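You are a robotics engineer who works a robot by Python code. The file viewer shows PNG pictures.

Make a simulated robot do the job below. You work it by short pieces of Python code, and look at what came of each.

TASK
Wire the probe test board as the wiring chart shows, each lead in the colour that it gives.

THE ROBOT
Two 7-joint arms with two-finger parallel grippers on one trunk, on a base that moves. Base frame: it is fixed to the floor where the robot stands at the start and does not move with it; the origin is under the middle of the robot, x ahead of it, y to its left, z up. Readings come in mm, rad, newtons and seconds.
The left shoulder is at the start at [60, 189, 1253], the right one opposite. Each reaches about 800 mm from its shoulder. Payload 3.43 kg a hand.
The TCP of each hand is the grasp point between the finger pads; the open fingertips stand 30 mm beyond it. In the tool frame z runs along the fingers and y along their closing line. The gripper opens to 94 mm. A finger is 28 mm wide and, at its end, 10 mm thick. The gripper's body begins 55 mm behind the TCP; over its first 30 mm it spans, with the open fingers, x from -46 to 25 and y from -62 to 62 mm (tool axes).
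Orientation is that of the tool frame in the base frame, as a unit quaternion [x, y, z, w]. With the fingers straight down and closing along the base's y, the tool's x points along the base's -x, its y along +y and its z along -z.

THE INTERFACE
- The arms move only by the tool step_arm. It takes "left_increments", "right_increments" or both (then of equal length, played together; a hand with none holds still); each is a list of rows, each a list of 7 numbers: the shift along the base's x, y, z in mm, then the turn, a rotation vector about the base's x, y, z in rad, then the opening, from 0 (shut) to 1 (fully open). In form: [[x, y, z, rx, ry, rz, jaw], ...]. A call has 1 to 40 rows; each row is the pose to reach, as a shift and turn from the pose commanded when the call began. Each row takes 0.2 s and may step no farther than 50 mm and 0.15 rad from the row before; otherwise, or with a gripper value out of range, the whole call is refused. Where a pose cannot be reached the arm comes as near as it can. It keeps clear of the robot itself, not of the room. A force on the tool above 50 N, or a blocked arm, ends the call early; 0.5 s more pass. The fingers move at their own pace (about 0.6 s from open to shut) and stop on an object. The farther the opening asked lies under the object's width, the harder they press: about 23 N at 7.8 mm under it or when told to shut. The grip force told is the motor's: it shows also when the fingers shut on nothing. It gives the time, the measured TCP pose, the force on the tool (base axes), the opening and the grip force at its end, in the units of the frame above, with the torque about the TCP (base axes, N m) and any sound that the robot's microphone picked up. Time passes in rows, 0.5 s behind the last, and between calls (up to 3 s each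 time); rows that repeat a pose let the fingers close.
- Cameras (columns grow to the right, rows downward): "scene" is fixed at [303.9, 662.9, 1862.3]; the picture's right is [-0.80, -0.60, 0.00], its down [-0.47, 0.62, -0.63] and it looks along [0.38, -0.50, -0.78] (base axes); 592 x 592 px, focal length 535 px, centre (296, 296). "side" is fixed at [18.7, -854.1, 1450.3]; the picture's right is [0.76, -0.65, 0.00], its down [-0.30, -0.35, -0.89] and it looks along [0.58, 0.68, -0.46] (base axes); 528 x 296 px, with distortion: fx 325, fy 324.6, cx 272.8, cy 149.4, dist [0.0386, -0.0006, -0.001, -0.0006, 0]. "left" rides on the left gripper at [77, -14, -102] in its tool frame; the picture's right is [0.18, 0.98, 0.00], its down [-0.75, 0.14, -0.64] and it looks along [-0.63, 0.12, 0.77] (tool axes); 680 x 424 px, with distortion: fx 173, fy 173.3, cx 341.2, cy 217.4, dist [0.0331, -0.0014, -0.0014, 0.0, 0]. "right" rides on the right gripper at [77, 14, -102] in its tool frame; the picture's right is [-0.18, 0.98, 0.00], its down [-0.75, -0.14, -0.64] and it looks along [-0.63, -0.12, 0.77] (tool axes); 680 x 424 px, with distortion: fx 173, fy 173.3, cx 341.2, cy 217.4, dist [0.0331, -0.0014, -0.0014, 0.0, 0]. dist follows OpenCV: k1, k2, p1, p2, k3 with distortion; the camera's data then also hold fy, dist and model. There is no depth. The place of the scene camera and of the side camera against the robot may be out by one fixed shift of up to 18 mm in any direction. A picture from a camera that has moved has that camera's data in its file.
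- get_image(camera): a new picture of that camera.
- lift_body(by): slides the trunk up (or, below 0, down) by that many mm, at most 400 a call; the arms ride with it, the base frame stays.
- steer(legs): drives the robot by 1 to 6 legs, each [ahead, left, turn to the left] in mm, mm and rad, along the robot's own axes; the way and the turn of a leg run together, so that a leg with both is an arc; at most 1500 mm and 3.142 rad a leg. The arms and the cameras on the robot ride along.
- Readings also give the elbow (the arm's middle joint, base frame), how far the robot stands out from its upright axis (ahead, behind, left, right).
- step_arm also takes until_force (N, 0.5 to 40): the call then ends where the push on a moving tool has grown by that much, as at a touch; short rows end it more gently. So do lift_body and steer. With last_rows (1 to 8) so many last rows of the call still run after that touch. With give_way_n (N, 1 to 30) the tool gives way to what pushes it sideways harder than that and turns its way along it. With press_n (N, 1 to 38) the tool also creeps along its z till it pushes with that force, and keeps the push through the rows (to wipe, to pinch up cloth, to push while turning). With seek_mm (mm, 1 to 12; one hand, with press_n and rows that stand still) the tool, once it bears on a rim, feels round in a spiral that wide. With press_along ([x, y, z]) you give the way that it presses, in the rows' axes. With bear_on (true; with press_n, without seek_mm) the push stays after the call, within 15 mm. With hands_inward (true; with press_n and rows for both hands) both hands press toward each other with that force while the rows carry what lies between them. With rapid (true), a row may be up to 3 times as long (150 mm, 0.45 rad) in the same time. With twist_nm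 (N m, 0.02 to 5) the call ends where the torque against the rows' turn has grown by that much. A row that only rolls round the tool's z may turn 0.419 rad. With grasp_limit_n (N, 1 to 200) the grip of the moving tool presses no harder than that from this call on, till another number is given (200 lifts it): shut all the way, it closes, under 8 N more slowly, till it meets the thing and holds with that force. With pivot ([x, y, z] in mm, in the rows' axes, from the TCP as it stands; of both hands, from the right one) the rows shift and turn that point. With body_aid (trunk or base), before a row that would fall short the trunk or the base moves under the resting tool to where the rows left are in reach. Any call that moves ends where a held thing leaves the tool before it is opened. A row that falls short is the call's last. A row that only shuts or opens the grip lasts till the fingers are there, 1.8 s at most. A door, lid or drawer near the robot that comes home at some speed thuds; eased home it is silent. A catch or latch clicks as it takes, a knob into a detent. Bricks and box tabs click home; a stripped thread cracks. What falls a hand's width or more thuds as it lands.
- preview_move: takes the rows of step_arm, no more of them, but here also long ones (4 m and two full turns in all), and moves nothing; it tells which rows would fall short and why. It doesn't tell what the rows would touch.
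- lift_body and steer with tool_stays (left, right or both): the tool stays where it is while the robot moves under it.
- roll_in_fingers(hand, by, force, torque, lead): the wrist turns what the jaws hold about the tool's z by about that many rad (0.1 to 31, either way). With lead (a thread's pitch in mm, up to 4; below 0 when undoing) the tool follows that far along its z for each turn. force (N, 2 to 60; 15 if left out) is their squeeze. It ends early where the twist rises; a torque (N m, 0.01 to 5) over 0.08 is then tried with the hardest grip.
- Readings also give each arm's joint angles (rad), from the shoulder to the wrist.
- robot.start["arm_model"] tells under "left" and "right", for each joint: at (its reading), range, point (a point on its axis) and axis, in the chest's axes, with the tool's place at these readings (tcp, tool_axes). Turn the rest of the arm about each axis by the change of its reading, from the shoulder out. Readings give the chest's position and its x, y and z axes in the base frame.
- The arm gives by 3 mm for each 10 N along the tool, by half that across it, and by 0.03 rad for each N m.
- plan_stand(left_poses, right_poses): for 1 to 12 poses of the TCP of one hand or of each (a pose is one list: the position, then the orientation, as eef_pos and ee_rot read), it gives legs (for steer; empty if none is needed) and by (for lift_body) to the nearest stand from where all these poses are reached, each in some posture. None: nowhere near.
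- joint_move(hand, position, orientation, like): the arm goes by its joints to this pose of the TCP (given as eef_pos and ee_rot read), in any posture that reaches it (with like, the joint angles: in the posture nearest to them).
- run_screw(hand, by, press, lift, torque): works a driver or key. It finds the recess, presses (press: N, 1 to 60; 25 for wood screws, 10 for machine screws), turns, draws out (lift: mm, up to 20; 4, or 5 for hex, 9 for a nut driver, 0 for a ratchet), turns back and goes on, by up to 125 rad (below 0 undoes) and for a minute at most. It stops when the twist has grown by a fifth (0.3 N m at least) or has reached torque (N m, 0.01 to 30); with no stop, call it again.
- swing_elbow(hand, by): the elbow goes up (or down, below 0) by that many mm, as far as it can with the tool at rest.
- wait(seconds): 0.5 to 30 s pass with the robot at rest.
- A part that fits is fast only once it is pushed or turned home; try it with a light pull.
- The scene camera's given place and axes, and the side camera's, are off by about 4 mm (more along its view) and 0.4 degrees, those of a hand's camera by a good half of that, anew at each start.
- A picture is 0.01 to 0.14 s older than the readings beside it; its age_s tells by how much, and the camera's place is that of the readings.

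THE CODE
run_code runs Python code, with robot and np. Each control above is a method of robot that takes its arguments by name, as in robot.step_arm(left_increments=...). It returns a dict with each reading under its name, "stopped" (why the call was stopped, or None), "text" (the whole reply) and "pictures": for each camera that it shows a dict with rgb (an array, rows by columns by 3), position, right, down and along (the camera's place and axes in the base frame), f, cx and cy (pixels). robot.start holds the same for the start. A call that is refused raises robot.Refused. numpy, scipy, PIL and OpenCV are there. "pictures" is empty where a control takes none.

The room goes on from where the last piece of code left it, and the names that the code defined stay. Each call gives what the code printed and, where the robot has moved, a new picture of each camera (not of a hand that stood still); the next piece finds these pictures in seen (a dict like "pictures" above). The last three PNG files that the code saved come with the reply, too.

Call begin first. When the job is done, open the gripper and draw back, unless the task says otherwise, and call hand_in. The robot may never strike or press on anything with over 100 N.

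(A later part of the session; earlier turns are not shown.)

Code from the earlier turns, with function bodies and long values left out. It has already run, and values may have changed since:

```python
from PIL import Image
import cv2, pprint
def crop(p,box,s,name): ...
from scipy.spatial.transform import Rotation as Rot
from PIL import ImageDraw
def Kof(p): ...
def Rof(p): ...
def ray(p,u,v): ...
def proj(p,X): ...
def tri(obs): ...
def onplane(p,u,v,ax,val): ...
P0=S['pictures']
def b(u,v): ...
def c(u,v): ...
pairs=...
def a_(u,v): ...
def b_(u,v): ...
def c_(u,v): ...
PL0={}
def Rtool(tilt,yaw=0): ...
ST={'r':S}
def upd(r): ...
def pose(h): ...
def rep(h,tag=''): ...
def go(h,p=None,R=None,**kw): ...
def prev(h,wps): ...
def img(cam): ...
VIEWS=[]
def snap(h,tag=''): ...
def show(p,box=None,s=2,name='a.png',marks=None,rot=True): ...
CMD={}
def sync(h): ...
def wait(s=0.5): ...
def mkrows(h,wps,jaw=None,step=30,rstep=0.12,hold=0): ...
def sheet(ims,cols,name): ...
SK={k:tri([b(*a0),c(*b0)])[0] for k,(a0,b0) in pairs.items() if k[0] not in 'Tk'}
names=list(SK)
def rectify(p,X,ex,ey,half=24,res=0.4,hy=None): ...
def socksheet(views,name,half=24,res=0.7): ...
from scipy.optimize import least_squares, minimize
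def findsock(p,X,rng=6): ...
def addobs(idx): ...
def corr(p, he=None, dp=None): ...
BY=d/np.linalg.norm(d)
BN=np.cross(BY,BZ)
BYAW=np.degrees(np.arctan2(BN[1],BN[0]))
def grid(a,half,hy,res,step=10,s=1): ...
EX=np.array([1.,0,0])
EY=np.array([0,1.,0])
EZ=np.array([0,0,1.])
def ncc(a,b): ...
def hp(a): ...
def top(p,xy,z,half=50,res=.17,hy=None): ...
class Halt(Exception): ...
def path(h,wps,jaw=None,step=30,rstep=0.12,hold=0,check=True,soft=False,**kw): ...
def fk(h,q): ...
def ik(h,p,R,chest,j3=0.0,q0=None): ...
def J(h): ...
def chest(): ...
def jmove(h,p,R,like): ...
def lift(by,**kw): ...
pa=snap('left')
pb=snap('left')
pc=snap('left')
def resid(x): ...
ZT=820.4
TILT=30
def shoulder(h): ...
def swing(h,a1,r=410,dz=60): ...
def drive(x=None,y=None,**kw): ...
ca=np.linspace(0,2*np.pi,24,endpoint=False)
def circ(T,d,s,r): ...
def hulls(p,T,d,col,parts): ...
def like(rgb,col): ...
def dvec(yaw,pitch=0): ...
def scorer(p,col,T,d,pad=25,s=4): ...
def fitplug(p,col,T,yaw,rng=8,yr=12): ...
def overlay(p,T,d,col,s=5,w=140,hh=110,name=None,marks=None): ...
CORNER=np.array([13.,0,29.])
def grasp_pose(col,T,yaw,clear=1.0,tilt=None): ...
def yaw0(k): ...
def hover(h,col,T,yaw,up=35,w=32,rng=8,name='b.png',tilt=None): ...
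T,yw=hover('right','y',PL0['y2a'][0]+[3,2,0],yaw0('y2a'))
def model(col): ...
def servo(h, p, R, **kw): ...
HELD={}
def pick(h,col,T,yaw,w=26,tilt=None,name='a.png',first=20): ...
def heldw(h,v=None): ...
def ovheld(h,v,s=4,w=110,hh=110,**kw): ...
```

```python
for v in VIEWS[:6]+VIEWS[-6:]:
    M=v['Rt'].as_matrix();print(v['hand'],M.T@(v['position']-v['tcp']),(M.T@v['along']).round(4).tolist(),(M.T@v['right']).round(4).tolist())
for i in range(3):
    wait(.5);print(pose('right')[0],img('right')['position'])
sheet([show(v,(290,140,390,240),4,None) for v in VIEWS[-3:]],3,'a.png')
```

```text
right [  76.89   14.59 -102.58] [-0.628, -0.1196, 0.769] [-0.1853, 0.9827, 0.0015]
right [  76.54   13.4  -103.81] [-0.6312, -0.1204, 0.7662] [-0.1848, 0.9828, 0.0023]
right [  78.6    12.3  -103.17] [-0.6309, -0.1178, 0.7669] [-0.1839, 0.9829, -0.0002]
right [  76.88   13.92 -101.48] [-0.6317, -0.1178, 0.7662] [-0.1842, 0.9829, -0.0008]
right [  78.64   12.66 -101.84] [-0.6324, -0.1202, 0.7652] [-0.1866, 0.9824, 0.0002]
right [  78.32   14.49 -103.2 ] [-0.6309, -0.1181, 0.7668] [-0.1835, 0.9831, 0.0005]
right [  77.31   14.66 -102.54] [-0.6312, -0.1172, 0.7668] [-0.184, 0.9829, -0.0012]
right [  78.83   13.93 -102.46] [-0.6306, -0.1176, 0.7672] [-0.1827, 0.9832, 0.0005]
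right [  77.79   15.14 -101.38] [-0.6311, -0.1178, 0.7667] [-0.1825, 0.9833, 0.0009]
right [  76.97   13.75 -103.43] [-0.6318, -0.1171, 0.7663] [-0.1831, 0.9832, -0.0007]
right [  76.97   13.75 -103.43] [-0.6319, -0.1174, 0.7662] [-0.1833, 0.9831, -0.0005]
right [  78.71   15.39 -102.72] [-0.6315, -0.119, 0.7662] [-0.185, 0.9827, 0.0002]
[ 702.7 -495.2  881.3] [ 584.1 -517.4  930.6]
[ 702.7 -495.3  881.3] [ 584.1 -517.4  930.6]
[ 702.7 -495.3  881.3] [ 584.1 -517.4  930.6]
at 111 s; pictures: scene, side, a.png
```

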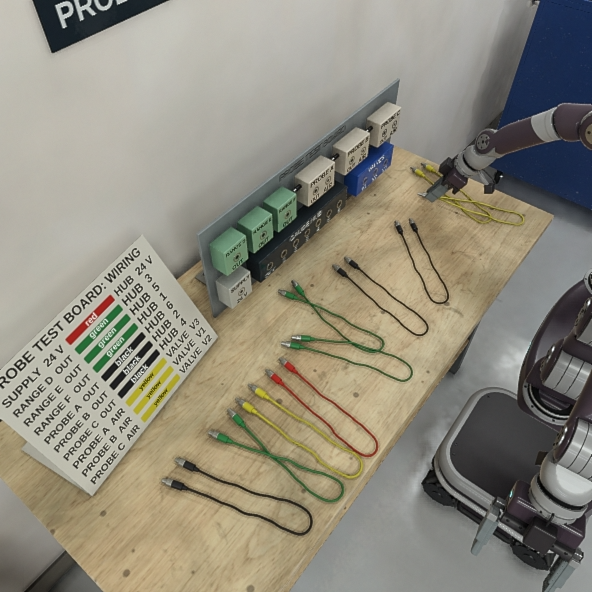

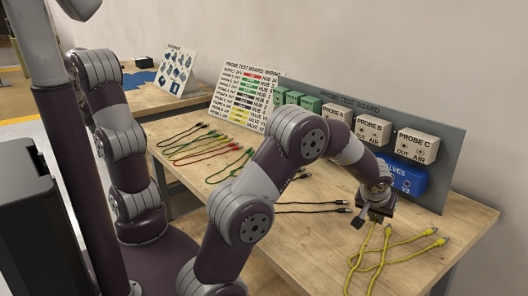

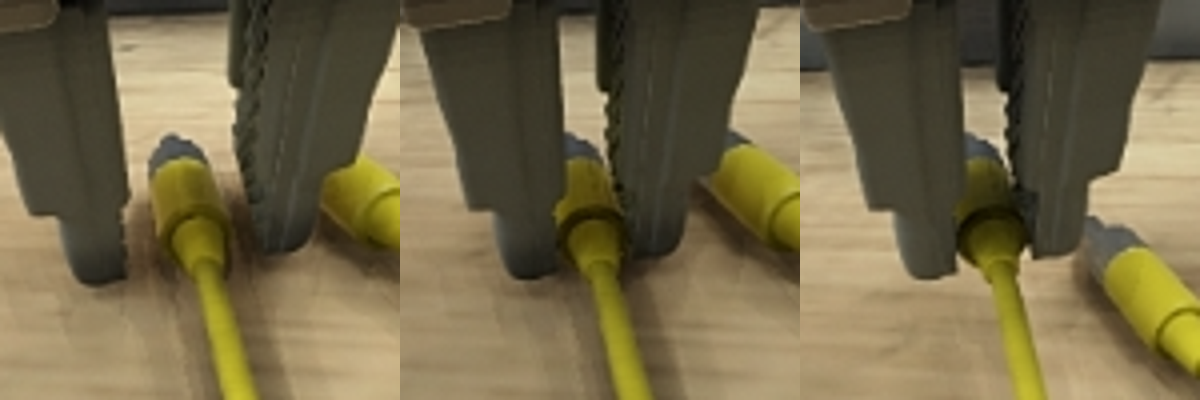

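```python
MOUNT={}
for h in ('left','right'):
    vs=[v for v in VIEWS if v['hand']==h]
    MOUNT[h]=(np.mean([v['Rt'].inv().apply(v['position']-v['tcp']) for v in vs],0),Rot.concatenate([v['Rt'].inv()*Rot.from_matrix(Rof(v)) for v in vs]).mean())
    print(MOUNT[h][0])
def setpose(v,p,R):
    q=dict(v);mp,mR=MOUNT[v['hand']];q['tcp'],q['Rt']=p,R
    q['position']=p+R.apply(mp);q['right'],q['down'],q['along']=(R*mR).as_matrix().T
    return corr(q)
def fuse(v):
    mp,mR=MOUNT[v['hand']];R=Rot.from_matrix(Rof(v))*mR.inv();p=v['position']-R.apply(mp)
    return setpose(v,(p+v['tcp'])/2,Rot.concatenate([R,v['Rt']]).mean())
def look(h,w=.5):
    if w: wait(w)
    return fuse(snap(h))
USED=set()
def locate(v,verbose=True,rng=3):
    ob=[]
    for k in names:
        if k in USED: continue
        Xc=(SK[k]-v['position'])@Rof(v)
        if Xc[2]<20 or abs(Xc[0]/Xc[2])>2.2: continue
        uv=proj(v,SK[k])
        if not(15<uv[0]<665 and 15<uv[1]<410): continue
        uv,s,Y=findsock(v,SK[k],rng)
        if s>0.6 and np.linalg.norm(Y-SK[k])<rng+2: ob.append((k,uv))
    if not ob: print('no sockets');return v
    def mk(x): return setpose(v,v['tcp']+x[:3],Rot.from_rotvec(x[3:])*v['Rt'])
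    def f(x):
        w=mk(x);return np.r_[np.ravel([(proj(w,SK[k])-uv)/.25 for k,uv in ob]),x[:3]/1.0,x[3:]/.002]
    o=least_squares(f,np.zeros(6),loss='soft_l1',x_scale=[1,1,1,.002,.002,.002])
    if verbose: print('locate',[k for k,_ in ob],o.x[:3],'res',np.abs(o.fun[:-6]).max().round(1)*.25)
    return mk(o.x)
def plug_pose(h,tip,yaw=None,pitch=0):
    H=HELD[h];t=np.degrees(np.arctan2(H['d'][2],-H['d'][0]))
    R=Rtool(t+pitch,BYAW if yaw is None else yaw);return np.array(tip)-R.apply(H['T']),R
def tiperr(h,v,k):
    T,d=heldw(h,v);e=T-SK[k];return np.array([e@BN,e@BY,e[2]]),np.degrees([d@BY,d[2]])
print(HELD['right']['T'],HELD['right']['d'])
h='right'
T,d=heldw(h)
path(h,[plug_pose(h,[T[0]+20,T[1]+10,900],10),plug_pose(h,SK['V2']-BN*50),plug_pose(h,SK['V2']-BN*20)],step=15,hold=2)
v=locate(look(h));print(tiperr(h,v,'V2'),J(h));rep(h)
ovheld(h,v,s=6,w=170,hh=120,name='a.png',marks=proj(v,[SK[k] for k in names]))
```

```text
[  77.92  -14.49 -102.1 ]
[  77.68   13.69 -102.81]
[-26.12   0.    43.36] [-0.87  0.    0.5 ]
locate ['H4', 'H5', 'H6', 'V1'] [-0.45  0.16 -0.33] res 0.15
(array([-19.04,   0.56,  -1.89]), array([ 0.01, -0.28])) [-0.09  0.73 -0.05  1.27 -0.09  0.68  0.17]
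 right t 114.7 p [ 803.3 -430.   928.5] z [ 0.5  -0.01 -0.87] y [0.03 1.   0.  ] F [0.1, -0.3, 0.2] w 13.5 gf 23.1 stop None []
at 115 s; pictures: scene, right, side, a.png
```

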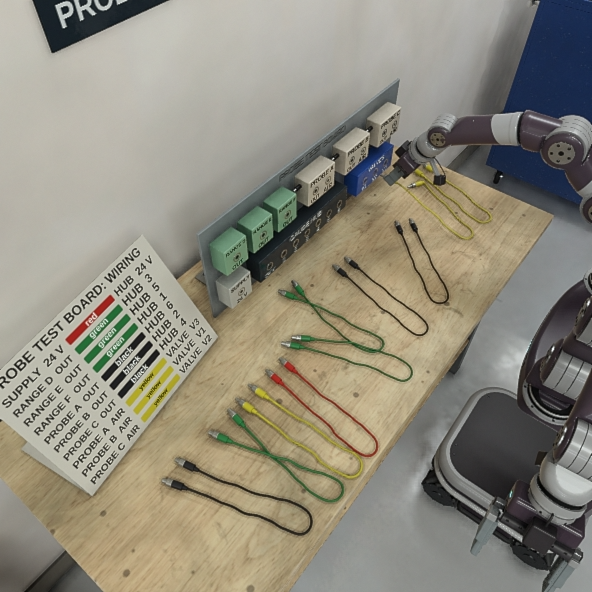

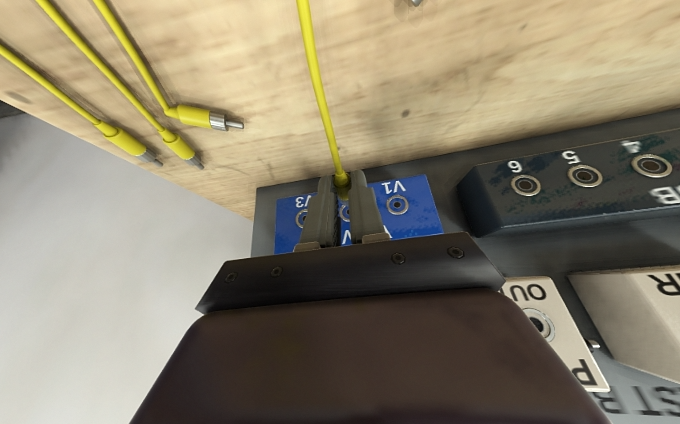

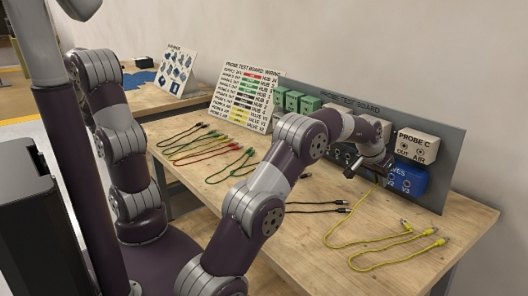

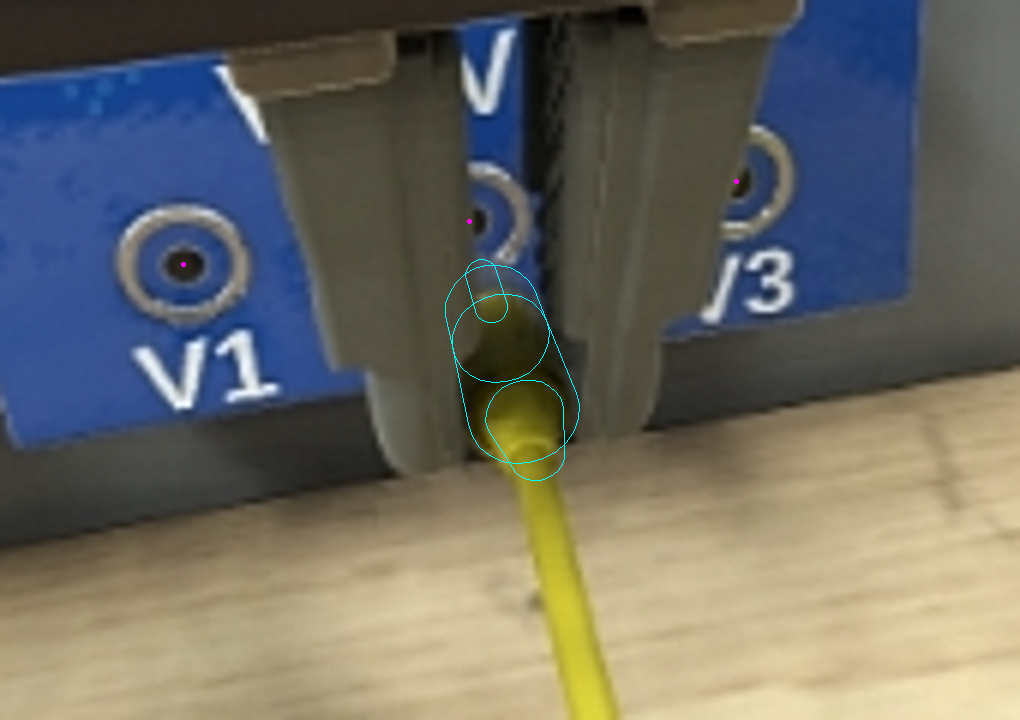

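```python
def fitshift(v,col,T,d):
    f=scorer(v,col,T,d);e1,e2=np.array(v['right']),np.array(v['down'])
    o=minimize(lambda x:-f(T+e1*x[0]+e2*x[1],d)[0],[0,0],method='Nelder-Mead',options=dict(xatol=.02,fatol=.01,initial_simplex=[[0,0],[1,0],[0,1]]))
    s,a=f(T+e1*o.x[0]+e2*o.x[1],d)
    return T+e1*o.x[0]+e2*o.x[1],round(2*s/a,2)
v0=fuse(VIEWS[-4]);v1=fuse(VIEWS[-3]);print(v0['w'],v1['w'])
T,d=heldw('right',v0);T2,q=fitshift(v0,'y',T,d);print(T2-T,q,v0['Rt'].inv().apply(T2-v0['tcp']))
def fm(v): return proj(v,[v['tcp']+v['Rt'].apply([x,s*v['w']/2,z]) for s in(-1,1) for x,z in((13,29),(13,10),(13,-10),(-13,29))])
sheet([overlay(v0,T2,d,'y',s=8,w=80,hh=80,marks=fm(v0)),overlay(v1,*heldw('right',v1),'y',s=8,w=80,hh=80,marks=fm(v1))],2,'a.png')
vv=fuse(VIEWS[3]);show(vv,(250,140,450,250),6,'b.png',marks=fm(vv))
```

```text
26.1 13.5
[-0.24 -0.28 -0.77] 0.86 [-25.47  -0.19  43.87]
at 115 s; pictures: a.png, b.png
```

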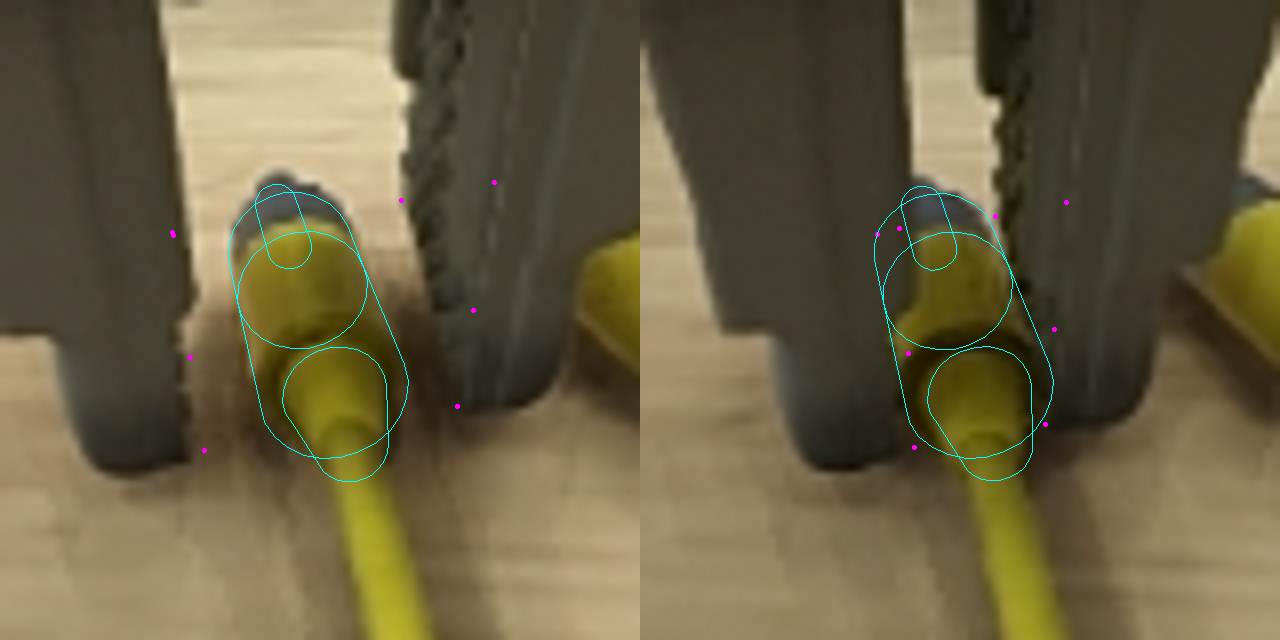

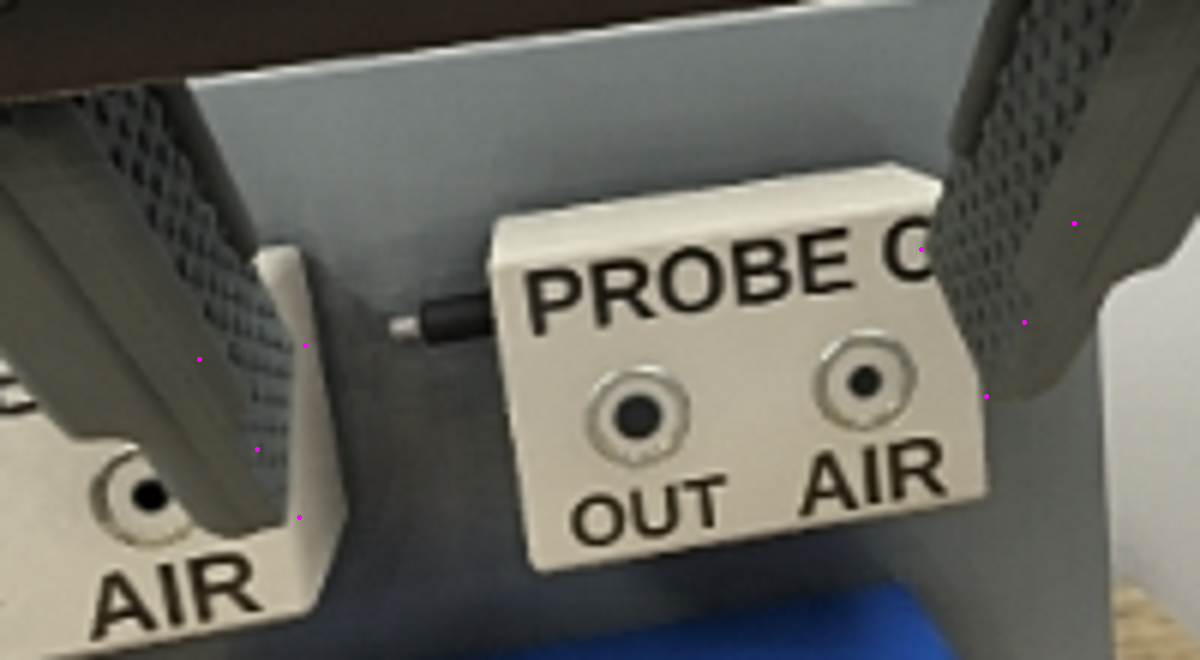

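```python
HELD['right']['T']=HELD['right']['T']+[0,0.6,0]+Rtool(30).inv().apply([0,0,1.0])
def align(h,k,gap=5,tol=0.5,n=4):
    for i in range(n):
        v=locate(look(h),False);e,a=tiperr(h,v,k);print('err',e,'ang',a)
        if abs(e[0]+gap)<2 and np.hypot(e[1],e[2])<tol: break
        if i==n-1: break
        pc,Rc=CMD[h]
        go(h,pc-BN*(e[0]+gap)-BY*e[1]-EZ*e[2],step=6,hold=2,check=False)
    return v,e
v,e=align(h,'V2')
p0=pose(h)[0]
r=go(h,CMD[h][0]+BN*22,step=1.0,until_force=6,soft=True,check=False);print(r['text'][-500:])
v=locate(look(h));print(tiperr(h,v,'V2'),ST['r'][h+'_mean force']);rep(h)
ovheld(h,v,s=6,w=170,hh=120,name='a.png',marks=proj(v,[SK[k] for k in names]))
```

```text
err [-19.03   1.17  -0.9 ] ang [ 0.02 -0.29]
err [-5.92 -0.33  0.51] ang [ 0.07 -0.34]
err [-4.96  0.42  0.44] ang [ 0.09 -0.34]
err [-4.73 -1.09 -0.58] ang [ 0.06 -0.36]
6, -453.6, 1151.5]
right joints allow a turn about the tool's z of: [2.793, -3.142]
trunk travel left (down, up): [-525.0, 465.0]
robot x, y, heading: [146.3, -284.0, -0.001]
stands out: [710.0, 248.0, 632.0, 259.0]
chest position: [145.4, -282.0, 952.9]
chest axes: [[1.0, -0.004, -0.0006], [0.004, 1.0, -0.0011], [0.0006, 0.0011, 1.0]]
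stopped in row 15 (right hand): the force on the tool changed by as much as was asked; the commanded pose now lies on the row's line, as far along as the tool got
locate ['Bo', 'H5', 'H6', 'V1', 'V3'] [-0.58  0.08 -0.33] res 0.125
(array([5.86, 0.19, 0.53]), array([ 0.33, -0.13])) [-1.27, 1.22, 1.17]
 right t 123.5 p [ 827.1 -433.3  930.2] z [ 0.5  -0.   -0.87] y [0.02 1.   0.01] F [-1.1, 2.1, 0.9] w 13.5 gf 23.0 stop None []
at 123 s; pictures: scene, right, side, a.png
```

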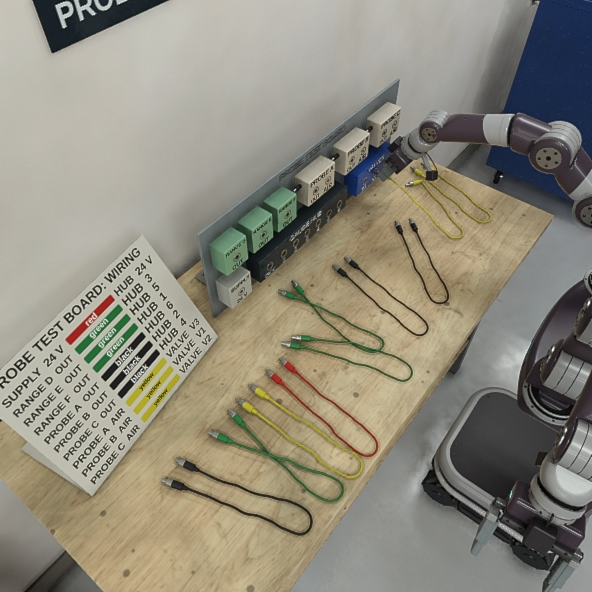

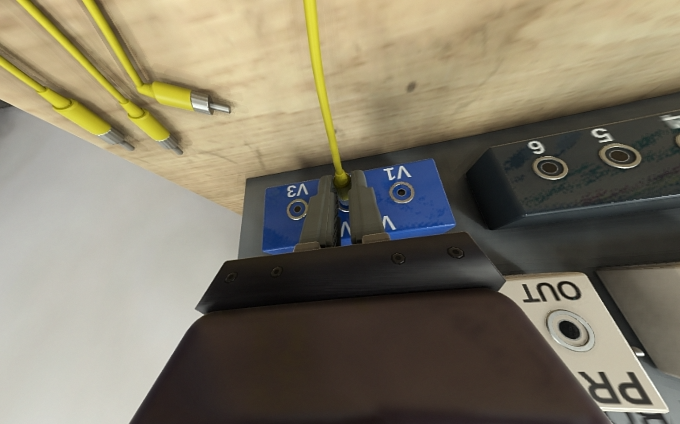

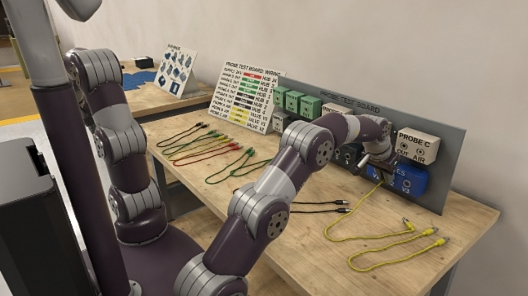

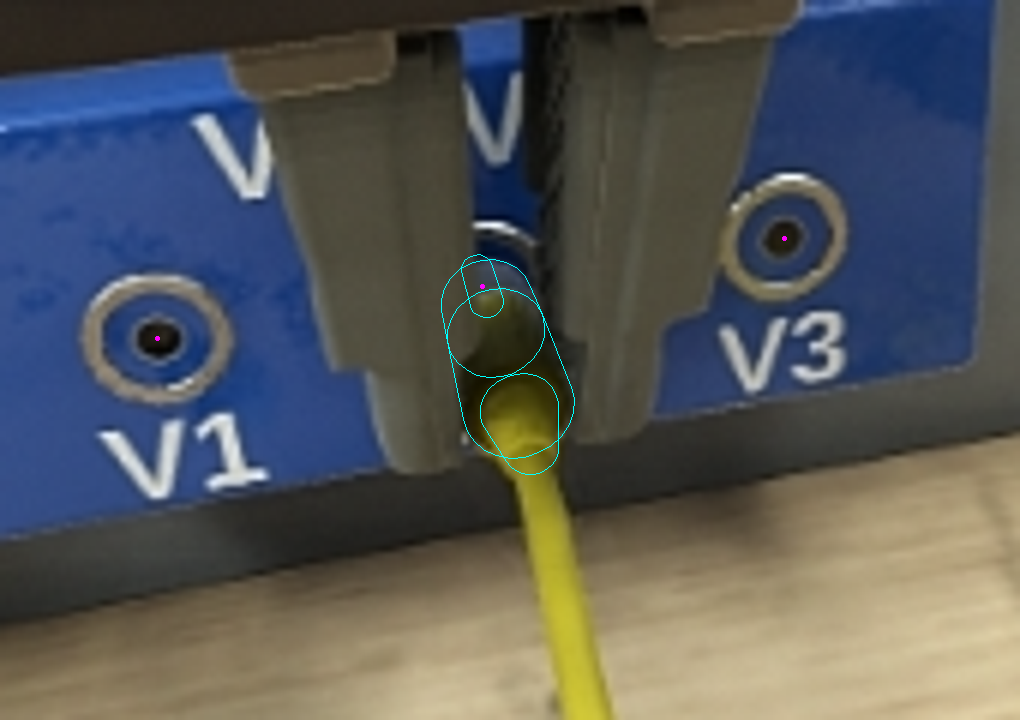

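```python
def sounds(r): return [l for l in r['text'].split('\n') if any(w in l.lower() for w in('sound','click','heard','thud','micro'))]
for i in range(12):
    r=go(h,CMD[h][0]+BN*1.2,step=1.2,hold=3,check=False)
    v=locate(look(h,0),False);e,a=tiperr(h,v,'V2');F=np.array(r[h+'_mean force'])
    print(i,e,F,r[h+'_ft_torque'],r[h+'_gripper_width'],sounds(r))
    if -F@BN>18: break
ovheld(h,v,s=6,w=170,hh=120,name='a.png',marks=proj(v,[SK[k] for k in names]))
```

```text
0 [5.95 0.16 0.46] [-4.69  1.89  1.62] [0.05, 0.06, 0.11] 13.5 []
1 [6.45 0.15 0.54] [-9.06  0.97  1.46] [0.04, 0.11, 0.05] 13.5 []
2 [6.68 0.14 0.53] [-9.86  1.13  1.18] [0.03, 0.2, 0.03] 13.5 []
3 [7.55 0.15 0.55] [-11.64   1.49   0.91] [0.04, 0.24, 0.04] 13.5 []
4 [9.73 0.16 0.51] [-8.74  1.28  1.49] [0.02, 0.15, 0.06] 13.5 []
5 [10.99  0.16  0.55] [-8.77  1.71  1.58] [0.01, 0.16, 0.01] 13.5 ['heard: snap']
6 [11.61  0.15  0.44] [-10.48   1.81   0.61] [0.05, 0.24, 0.12] 13.5 []
7 [11.53  0.15  0.53] [-11.39   0.36  -0.79] [-0.01, 0.29, 0.02] 13.5 []
8 [11.59  0.14  0.5 ] [-14.55   0.28   1.03] [0.0, 0.35, 0.03] 13.5 []
9 [11.58  0.15  0.53] [-16.62   1.69   0.46] [0.05, 0.35, 0.04] 13.5 []
10 [11.63  0.15  0.49] [-20.64   0.03   0.63] [-0.01, 0.43, -0.01] 13.5 []
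at 136 s; pictures: scene, right, side, a.png
```

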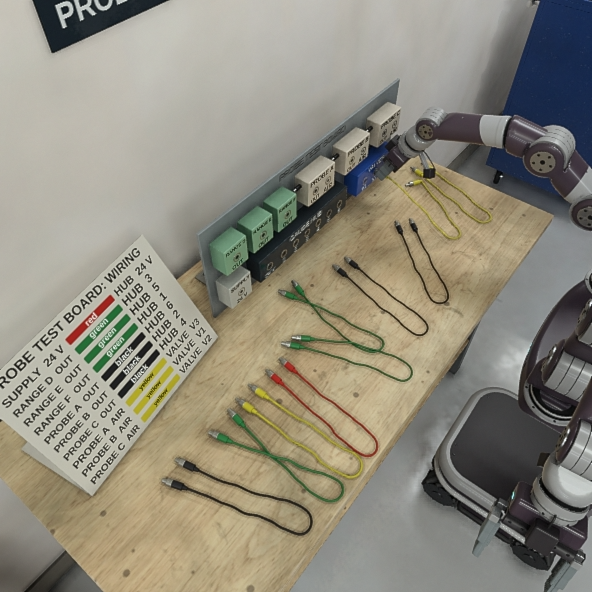

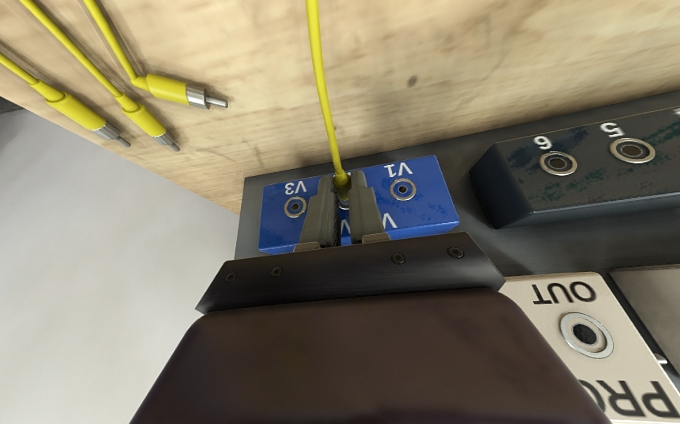

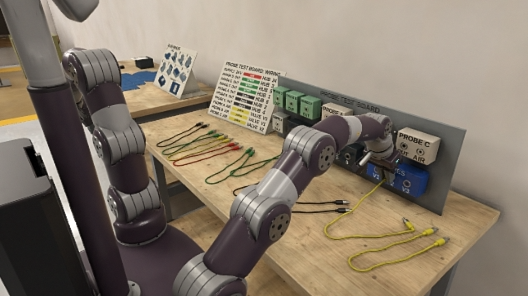

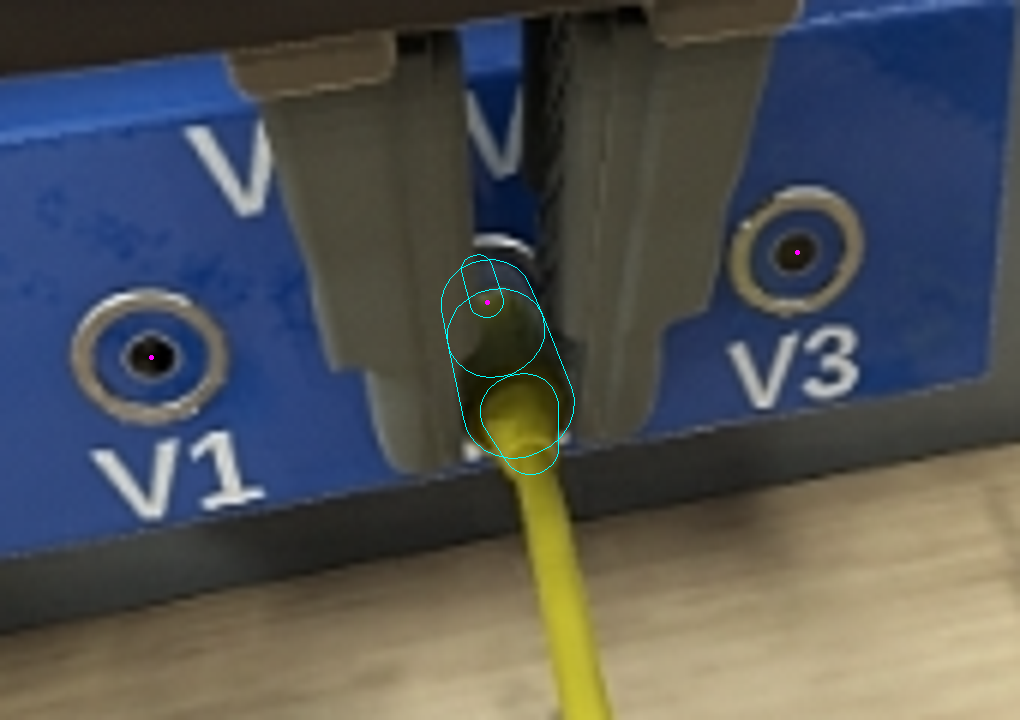

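```python
def state(h,k,r=None):
    v=locate(look(h,0),False);e,a=tiperr(h,v,k);r=ST['r'];F=np.array(r.get(h+'_mean force',r[h+'_ft_force']));return v,e,F
for d in (-5,-2.5,-1,-1,-1,-1):
    r=go(h,CMD[h][0]+BN*d,step=2.5,hold=3,check=False);v,e,F=state(h,'V2');print(d,e,F,sounds(r))
    if F@BN>2.5: break
r=go(h,CMD[h][0]+BN*3,step=2.5,hold=3,check=False);v,e,F=state(h,'V2');print(e,F,sounds(r))
r=go(h,CMD[h][0]-BN*1,step=2.5,hold=3,check=False);v,e,F=state(h,'V2');print(e,F,sounds(r))
r=go(h,jaw=26/94,hold=2,check=False);print(sounds(r));va=look(h)
Tin=heldw(h,va)
r=go(h,CMD[h][0]+CMD[h][1].apply([0,0,-40]),step=8,hold=1,check=False);print(sounds(r))
USED.add('V2')
v=locate(look(h))
sheet([overlay(va,SK['V2']+BN*11.6,BN,'y',s=5,w=130,hh=110),overlay(v,SK['V2']+BN*11.6,BN,'y',s=5,w=130,hh=110)],2,'a.png')
```

```text
-5 [11.68  0.12  0.47] [-12.97   1.4    1.11] []
-2.5 [11.55  0.13  0.55] [-6.52  0.84  1.29] []
-1 [11.49  0.1   0.53] [-3.35  0.33  2.32] []
-1 [11.56  0.12  0.58] [-0.34 -0.41  1.83] []
-1 [11.54  0.13  0.61] [-0.02 -0.87  2.19] []
-1 [11.46  0.13  0.55] [ 3.79 -1.17  0.83] []
[11.5   0.13  0.54] [-2.38 -0.04  0.  ] []
[11.57  0.13  0.51] [-0.73 -0.6  -2.27] []
[]
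[]
locate ['Bo', 'H4', 'H5', 'H6', 'V1', 'V3'] [ 0.25  0.05 -0.28] res 0.1
at 147 s; pictures: scene, right, left, side, a.png
```

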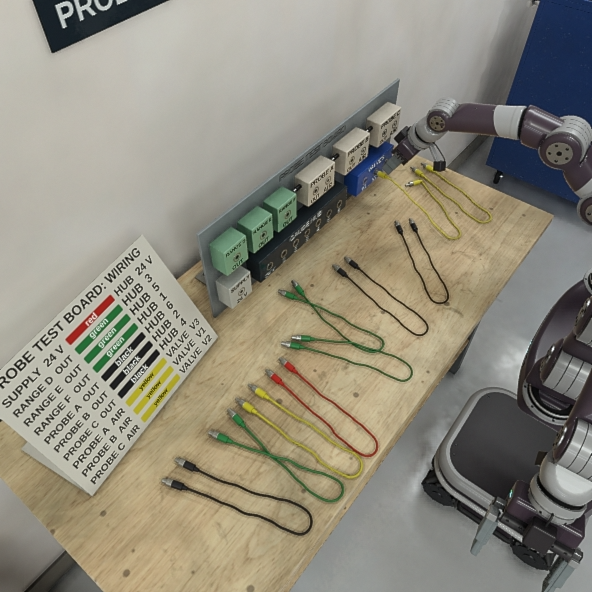

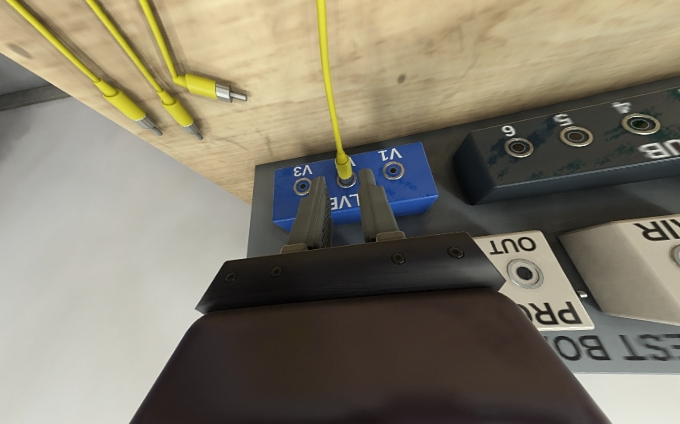

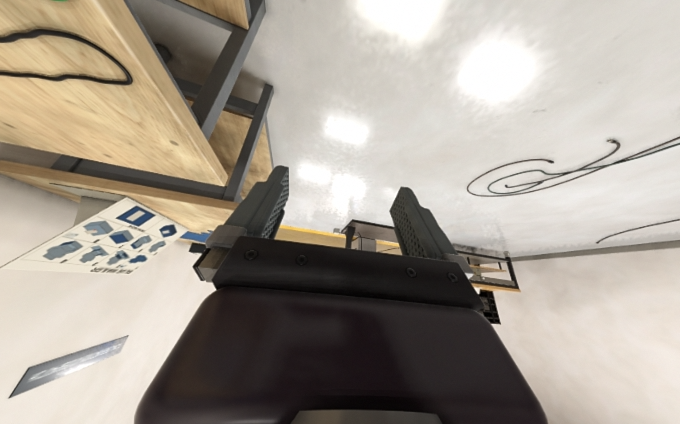

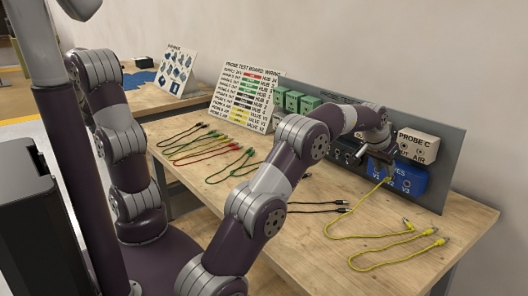

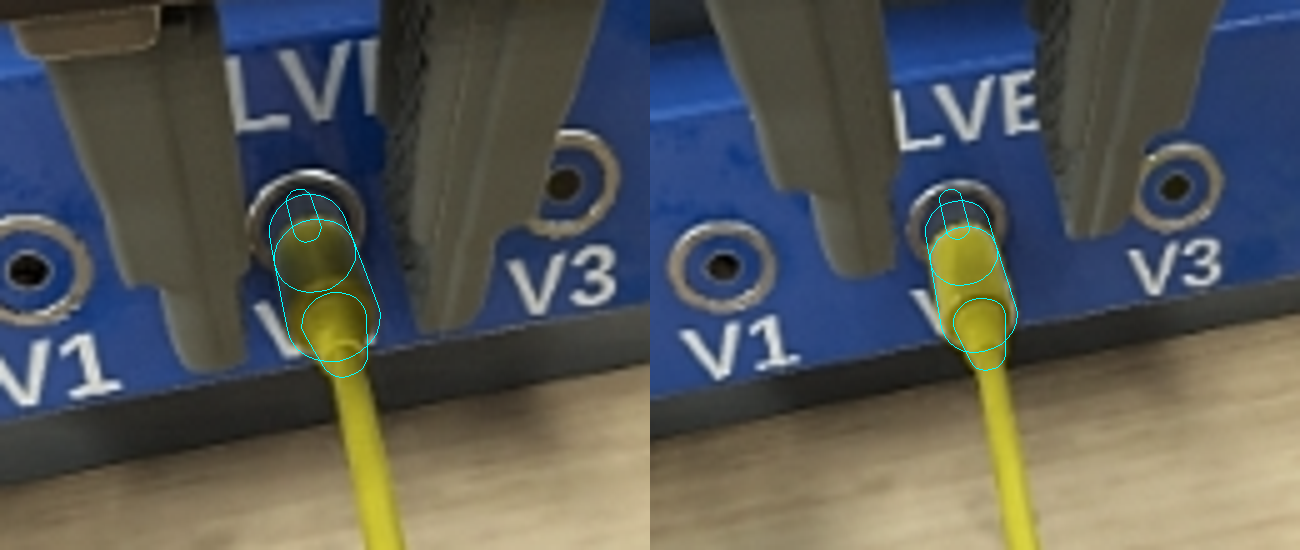

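```python
FIX={}
def fixc(p,cam,x=None):
    x=FIX[cam] if x is None else x;q=dict(p);R=Rof(p);U_,_,V_=np.linalg.svd(R);R=U_@V_
    q['position']=p['position']+x[:3];q['right'],q['down'],q['along']=(R@Rot.from_rotvec(x[3:]).as_matrix()).T;return q
ex={'scene':[([735.9,213.7,827.3],a_(503,440)[1:]),([731.2,172.3,827.3],a_(556,394)[1:]),([742,264,827.9],a_(435,500)[1:]),([745,-479.5,827.9],b_(178,356)[1:])],'side':[([731.2,172.3,827.3],c_(491,189)[1:]),([745,-479.5,827.9],c_(1036,479)[1:])]}
for cam,fn,j in (('scene',b,0),('side',c,1)):
    ob=[(SK[k],fn(*pairs[k][j])[1:]) for k in names]+ex[cam]
    o=least_squares(lambda x:np.r_[np.ravel([proj(fixc(P0[cam],cam,x),X)-uv for X,uv in ob])/.4,x[:3]/12,x[3:]/.007],np.zeros(6),loss='soft_l1',x_scale=[1,1,1,.001,.001,.001])
    FIX[cam]=o.x;print(cam,o.x*[1,1,1,1000,1000,1000],np.abs(o.fun[:-6]).max()*.4)
def tmap(p,x0,x1,y0,y1,res=.5,z=None,step=50,name=None):
    # top view, x up, y to the left, base coordinates on the grid
    z=ZT+5 if z is None else z
    a=rectify(p,np.array([(x0+x1)/2,(y0+y1)/2,z]),-EY,-EX,(y1-y0)/2,res,(x1-x0)/2)
    im=Image.fromarray(a);d=ImageDraw.Draw(im)
    for y in np.arange(np.ceil(y0/step)*step,y1+.1,step):
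        u=(y1-y)/res;d.text((u+2,0),'%d'%y,fill=(255,0,255))
        for x in np.arange(np.ceil(x0/step)*step,x1+.1,step):
            w=(x1-x)/res;d.line((u-3,w,u+3,w),fill=(255,0,255));d.line((u,w-3,u,w+3),fill=(255,0,255))
    for x in np.arange(np.ceil(x0/step)*step,x1+.1,step): d.text((0,(x1-x)/res),'%d'%x,fill=(255,0,255))
    if name: im.save(name)
    return im
def scene(): return fixc(img('scene'),'scene')
def side(): return fixc(img('side'),'side')
path(h,[(CMD[h][0]+[-40,0,20],None),([740,-590,940],Rtool(25,-5))],step=25)
v=look(h);tmap(v,650,900,-720,-440,.3,ZT+7.5,20,'a.png')
```

```text
scene [ 7.59 -2.4  -5.29 -6.08 -0.34 -0.55] 1.1270377636721491
side [ 4.16  2.27 -7.26  0.79  1.19  4.63] 0.7151094620015499
at 150 s; pictures: scene, right, side, a.png
```

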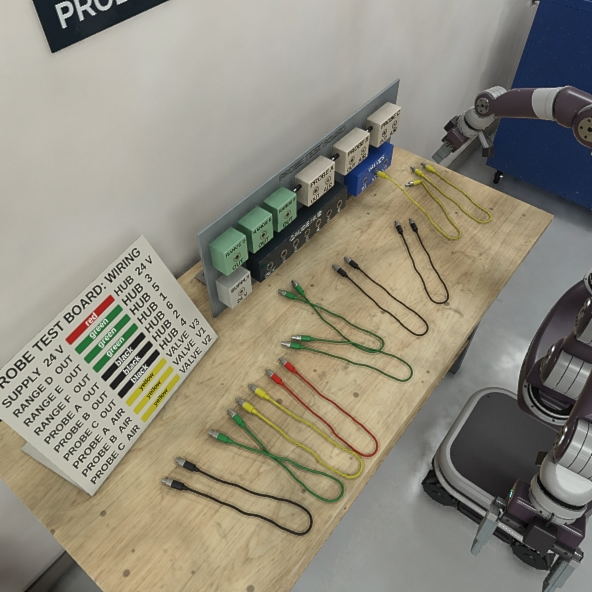

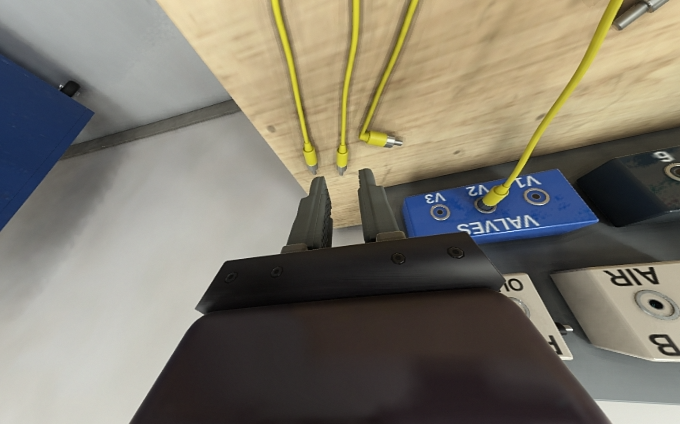

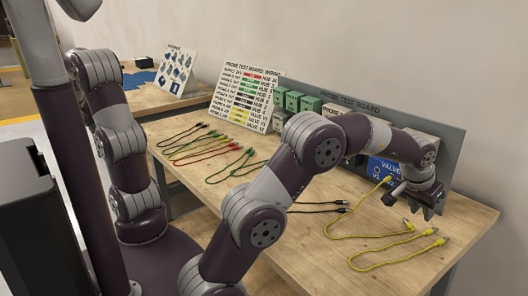

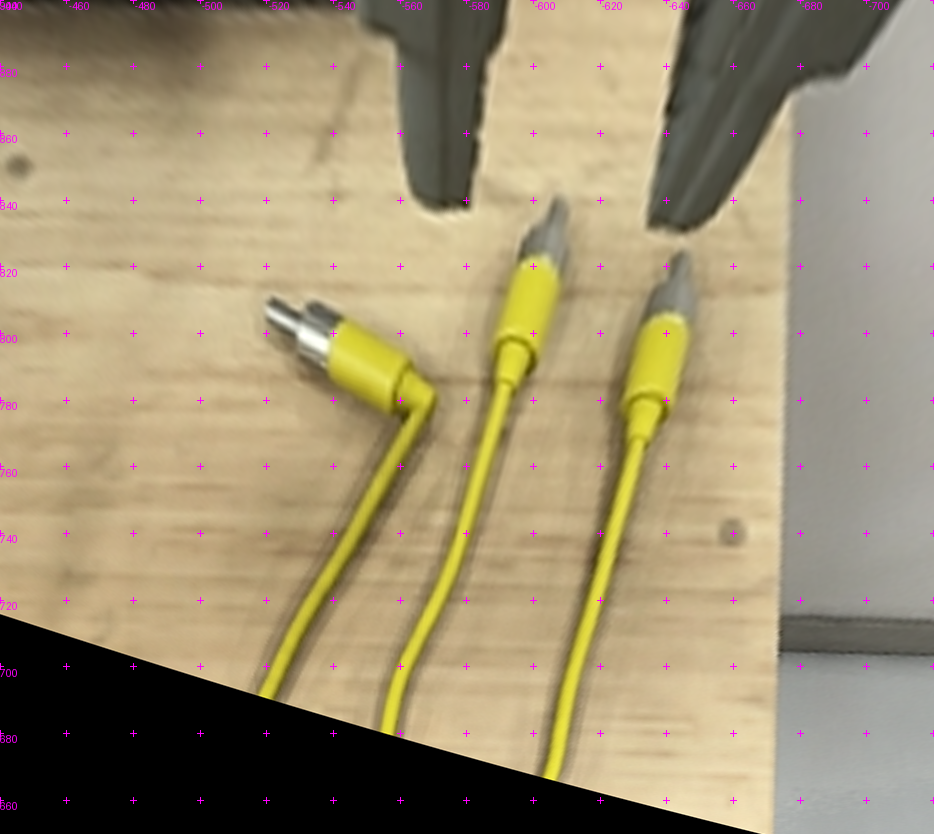

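```python
OFFS={'right':(0.45,0.5),'left':(0.,0.)}
def pick(h,col,T,yaw,w=26,tilt=None,name='a.png',first=20,qmin=.55):
    p,R=grasp_pose(col,T,yaw,tilt=tilt)
    servo(h,p+[0,0,first],R,jaw=w/94,step=10,hold=3);v=look(h)
    T,yaw,q=fitplug(v,col,T,yaw,4,6);print('fit',T,round(yaw,1),q)
    if q<qmin: overlay(v,T,dvec(yaw),col,name=name); raise Halt('bad fit')
    p,R=grasp_pose(col,T,yaw,tilt=tilt)
    go(h,CMD[h][0]+(p-v['tcp'])+[0,0,first-3],R*v['Rt'].inv()*CMD[h][1],step=5,hold=2,check=False)
    r=go(h,CMD[h][0]+[0,0,-(first-3)+5],step=3,until_force=3,soft=True,check=False)
    if not r['stopped']: r=go(h,CMD[h][0]+[0,0,-10],step=.8,until_force=2.5,soft=True,check=False)
    v0=look(h);dz=v0['tcp'][2]-p[2];print('touch',bool(r['stopped']),'off',v0['tcp']-p,ST['r'][h+'_mean force'])
    if dz>2.5: overlay(v0,T,dvec(yaw),col,name=name); raise Halt('touched too high')
    go(h,jaw=0,hold=3,check=False);v1=look(h);w1=ST['r'][h+'_gripper_width']
    pm,Rm=v1['tcp'],v1['Rt']
    Tt=Rm.inv().apply(T-pm);Tt[1]=0
    Tt2=Rm.apply(Tt);Tt2[2]=Rm.apply(CORNER)[2]+model(col)['R']-0.3+OFFS[h][1];Tt=Rm.inv().apply(Tt2);Tt[1]=OFFS[h][0]
    dt=Rm.inv().apply(dvec(yaw));dt[1]=0;dt/=np.linalg.norm(dt)
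    HELD[h]=dict(col=col,T=Tt,d=dt,v=v1,v0=v0)
    go(h,CMD[h][0]+[0,0,30],step=10,hold=2,check=False);v2=look(h);print('width',w1,ST['r'][h+'_gripper_width'],'F',ST['r'][h+'_mean force'],'held',Tt,'J',J(h))
    if name: sheet([ovheld(h,x,s=5,w=80,hh=80) for x in (v0,v1,v2)],3,name)
    if not 9.5<ST['r'][h+'_gripper_width']<15.5: raise Halt('width')
def approach(h,k,via=(),name='b.png',step=15,pre=50):
    T,d=heldw(h)
    path(h,list(via)+[plug_pose(h,SK[k]-BN*pre),plug_pose(h,SK[k]-BN*20)],step=step,hold=2)
    v=locate(look(h));print(tiperr(h,v,k),'J',J(h),'F',ST['r'][h+'_mean force'],'w',ST['r'][h+'_gripper_width'])
    if name: ovheld(h,v,s=6,w=130,hh=100,name=name,marks=proj(v,[SK[k] for k in names]))
def push(h,dist,f,step=1.):
    return go(h,CMD[h][0]+BN*dist,step=step,until_force=f,soft=True,check=False)
DONE={}
def insert(h,k,name='c.png',aligned=False):
    col=HELD[h]['col'];snd=[]
    if not aligned: align(h,k,tol=0.8,n=4)
    r=push(h,22,6);snd+=sounds(r);wait(.5);v,e,F=state(h,k);print('first',e,F,snd)
    if e[0]<3 and not snd:
        ovheld(h,v,s=6,w=130,hh=100,name=name,marks=proj(v,[SK[k] for k in names]));raise Halt('not in the hole')
    r=push(h,20,19);snd+=sounds(r);wait(.5);v,e,F=state(h,k);print('home',e,F,snd,bool(r['stopped']))
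    if not any('snap' in s or 'click' in s for s in snd):
        ovheld(h,v,s=6,w=130,hh=100,name=name,marks=proj(v,[SK[k] for k in names]));raise Halt('no snap')
    finish(h,k,e,F,name)
def finish(h,k,e,F,name='c.png'):
    col=HELD[h]['col'];d0=e[0]
    for i in range(8):
        need=3.2-F@BN
        r=go(h,CMD[h][0]-BN*float(np.clip(need/3.2,.6,4)),step=2,hold=3,check=False);v,e,F=state(h,k)
        if F@BN>2.3 or e[0]<d0-1.5: break
    print('pull',e,F,sounds(r))
    if e[0]<d0-1: raise Halt('came out')
    r=push(h,8,8,.7);wait(.5);v,e,F=state(h,k);print('again',e,F,sounds(r))
    r=go(h,jaw=26/94,hold=2,check=False);s1=sounds(r)
    r=go(h,CMD[h][0]+CMD[h][1].apply([0,0,-40]),step=8,hold=1,check=False);s1+=sounds(r)
    USED.add(k);DONE[k]=(col,e);v=locate(look(h),False);print('released',k,s1)
    if name: overlay(v,SK[k]+BN*(11.6 if col=='y' else 9.6),BN,col,s=4,w=150,hh=110,name=name)
T,yw=hover('right','y',[823,-645,828],-12,name=None)
pick('right','y',T,yw)
T,d=heldw(h)
approach(h,'V3',[plug_pose(h,[T[0]-15,T[1]+10,905],-10)])
```

```text
fit [ 819.11 -643.19  827.9 ] -13.1 0.91 J [ 0.29  0.72  0.03  1.31  0.08  0.55 -0.13]
fit [ 818.62 -641.76  827.9 ] -12.2 0.87
touch True off [0.77 0.57 0.41] [0.1, -0.06, 0.09]
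width 13.5 0.2 F [-0.03, 0.35, 0.1] held [-26.46   0.45  42.59] J [ 0.28  0.72  0.04  1.32  0.05  0.55 -0.1 ]
Traceback (most recent call last):
  File "code27", line 55, in <module>
    pick('right','y',T,yw)
    ~~~~^^^^^^^^^^^^^^^^^^
  File "code27", line 22, in pick
    if not 9.5<ST['r'][h+'_gripper_width']<15.5: raise Halt('width')
                                                 ^^^^^^^^^^^^^^^^^^^
Halt: width
at 163 s; pictures: scene, right, side, a.png
```

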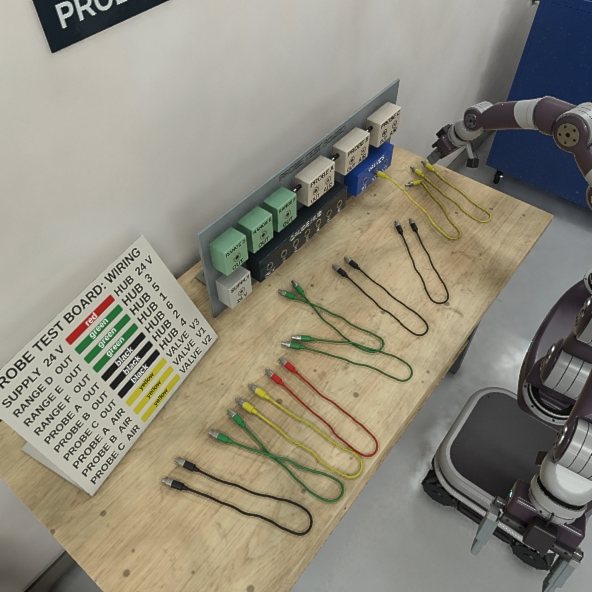

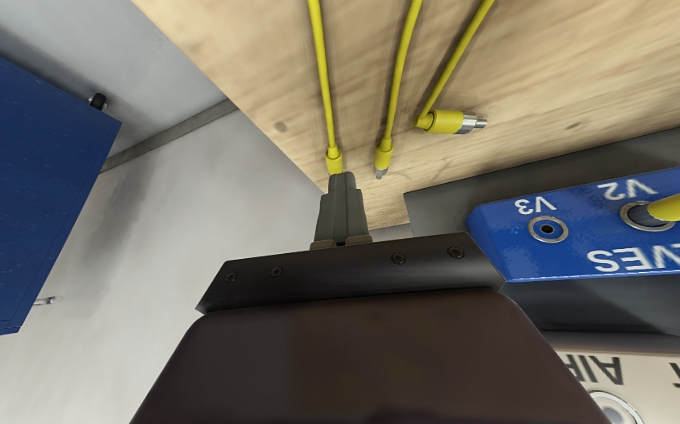

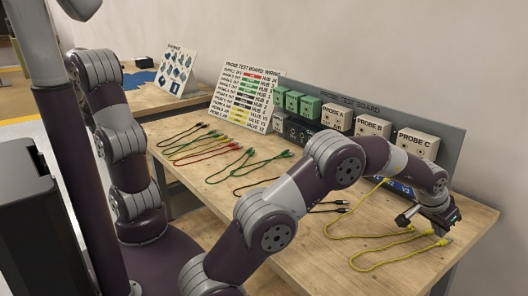

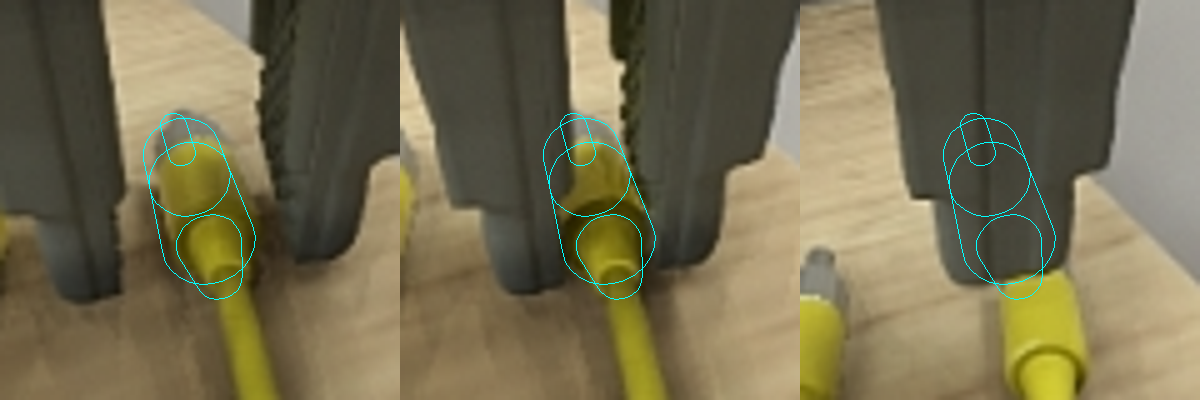

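```python
sheet([show(x,(315,155,375,215),10,None) for x in (v1,HELD['right']['v'])],2,'a.png')
go(h,jaw=32/94,hold=2,check=False)
v=look(h);T,yw,q=fitplug(v,'y',[822,-648,828],-12);print(T,yw,q)
T,yw=hover('right','y',T,yw,tilt=24)
```

```text
[ 821.87 -651.33  827.9 ] -19.580358370303934 0.84
fit [ 822.29 -651.8   827.9 ] -19.0 0.92 J [ 0.27  0.81 -0.02  1.17 -0.04  0.75  0.09]
at 166 s; pictures: scene, right, side, a.png, b.png
```

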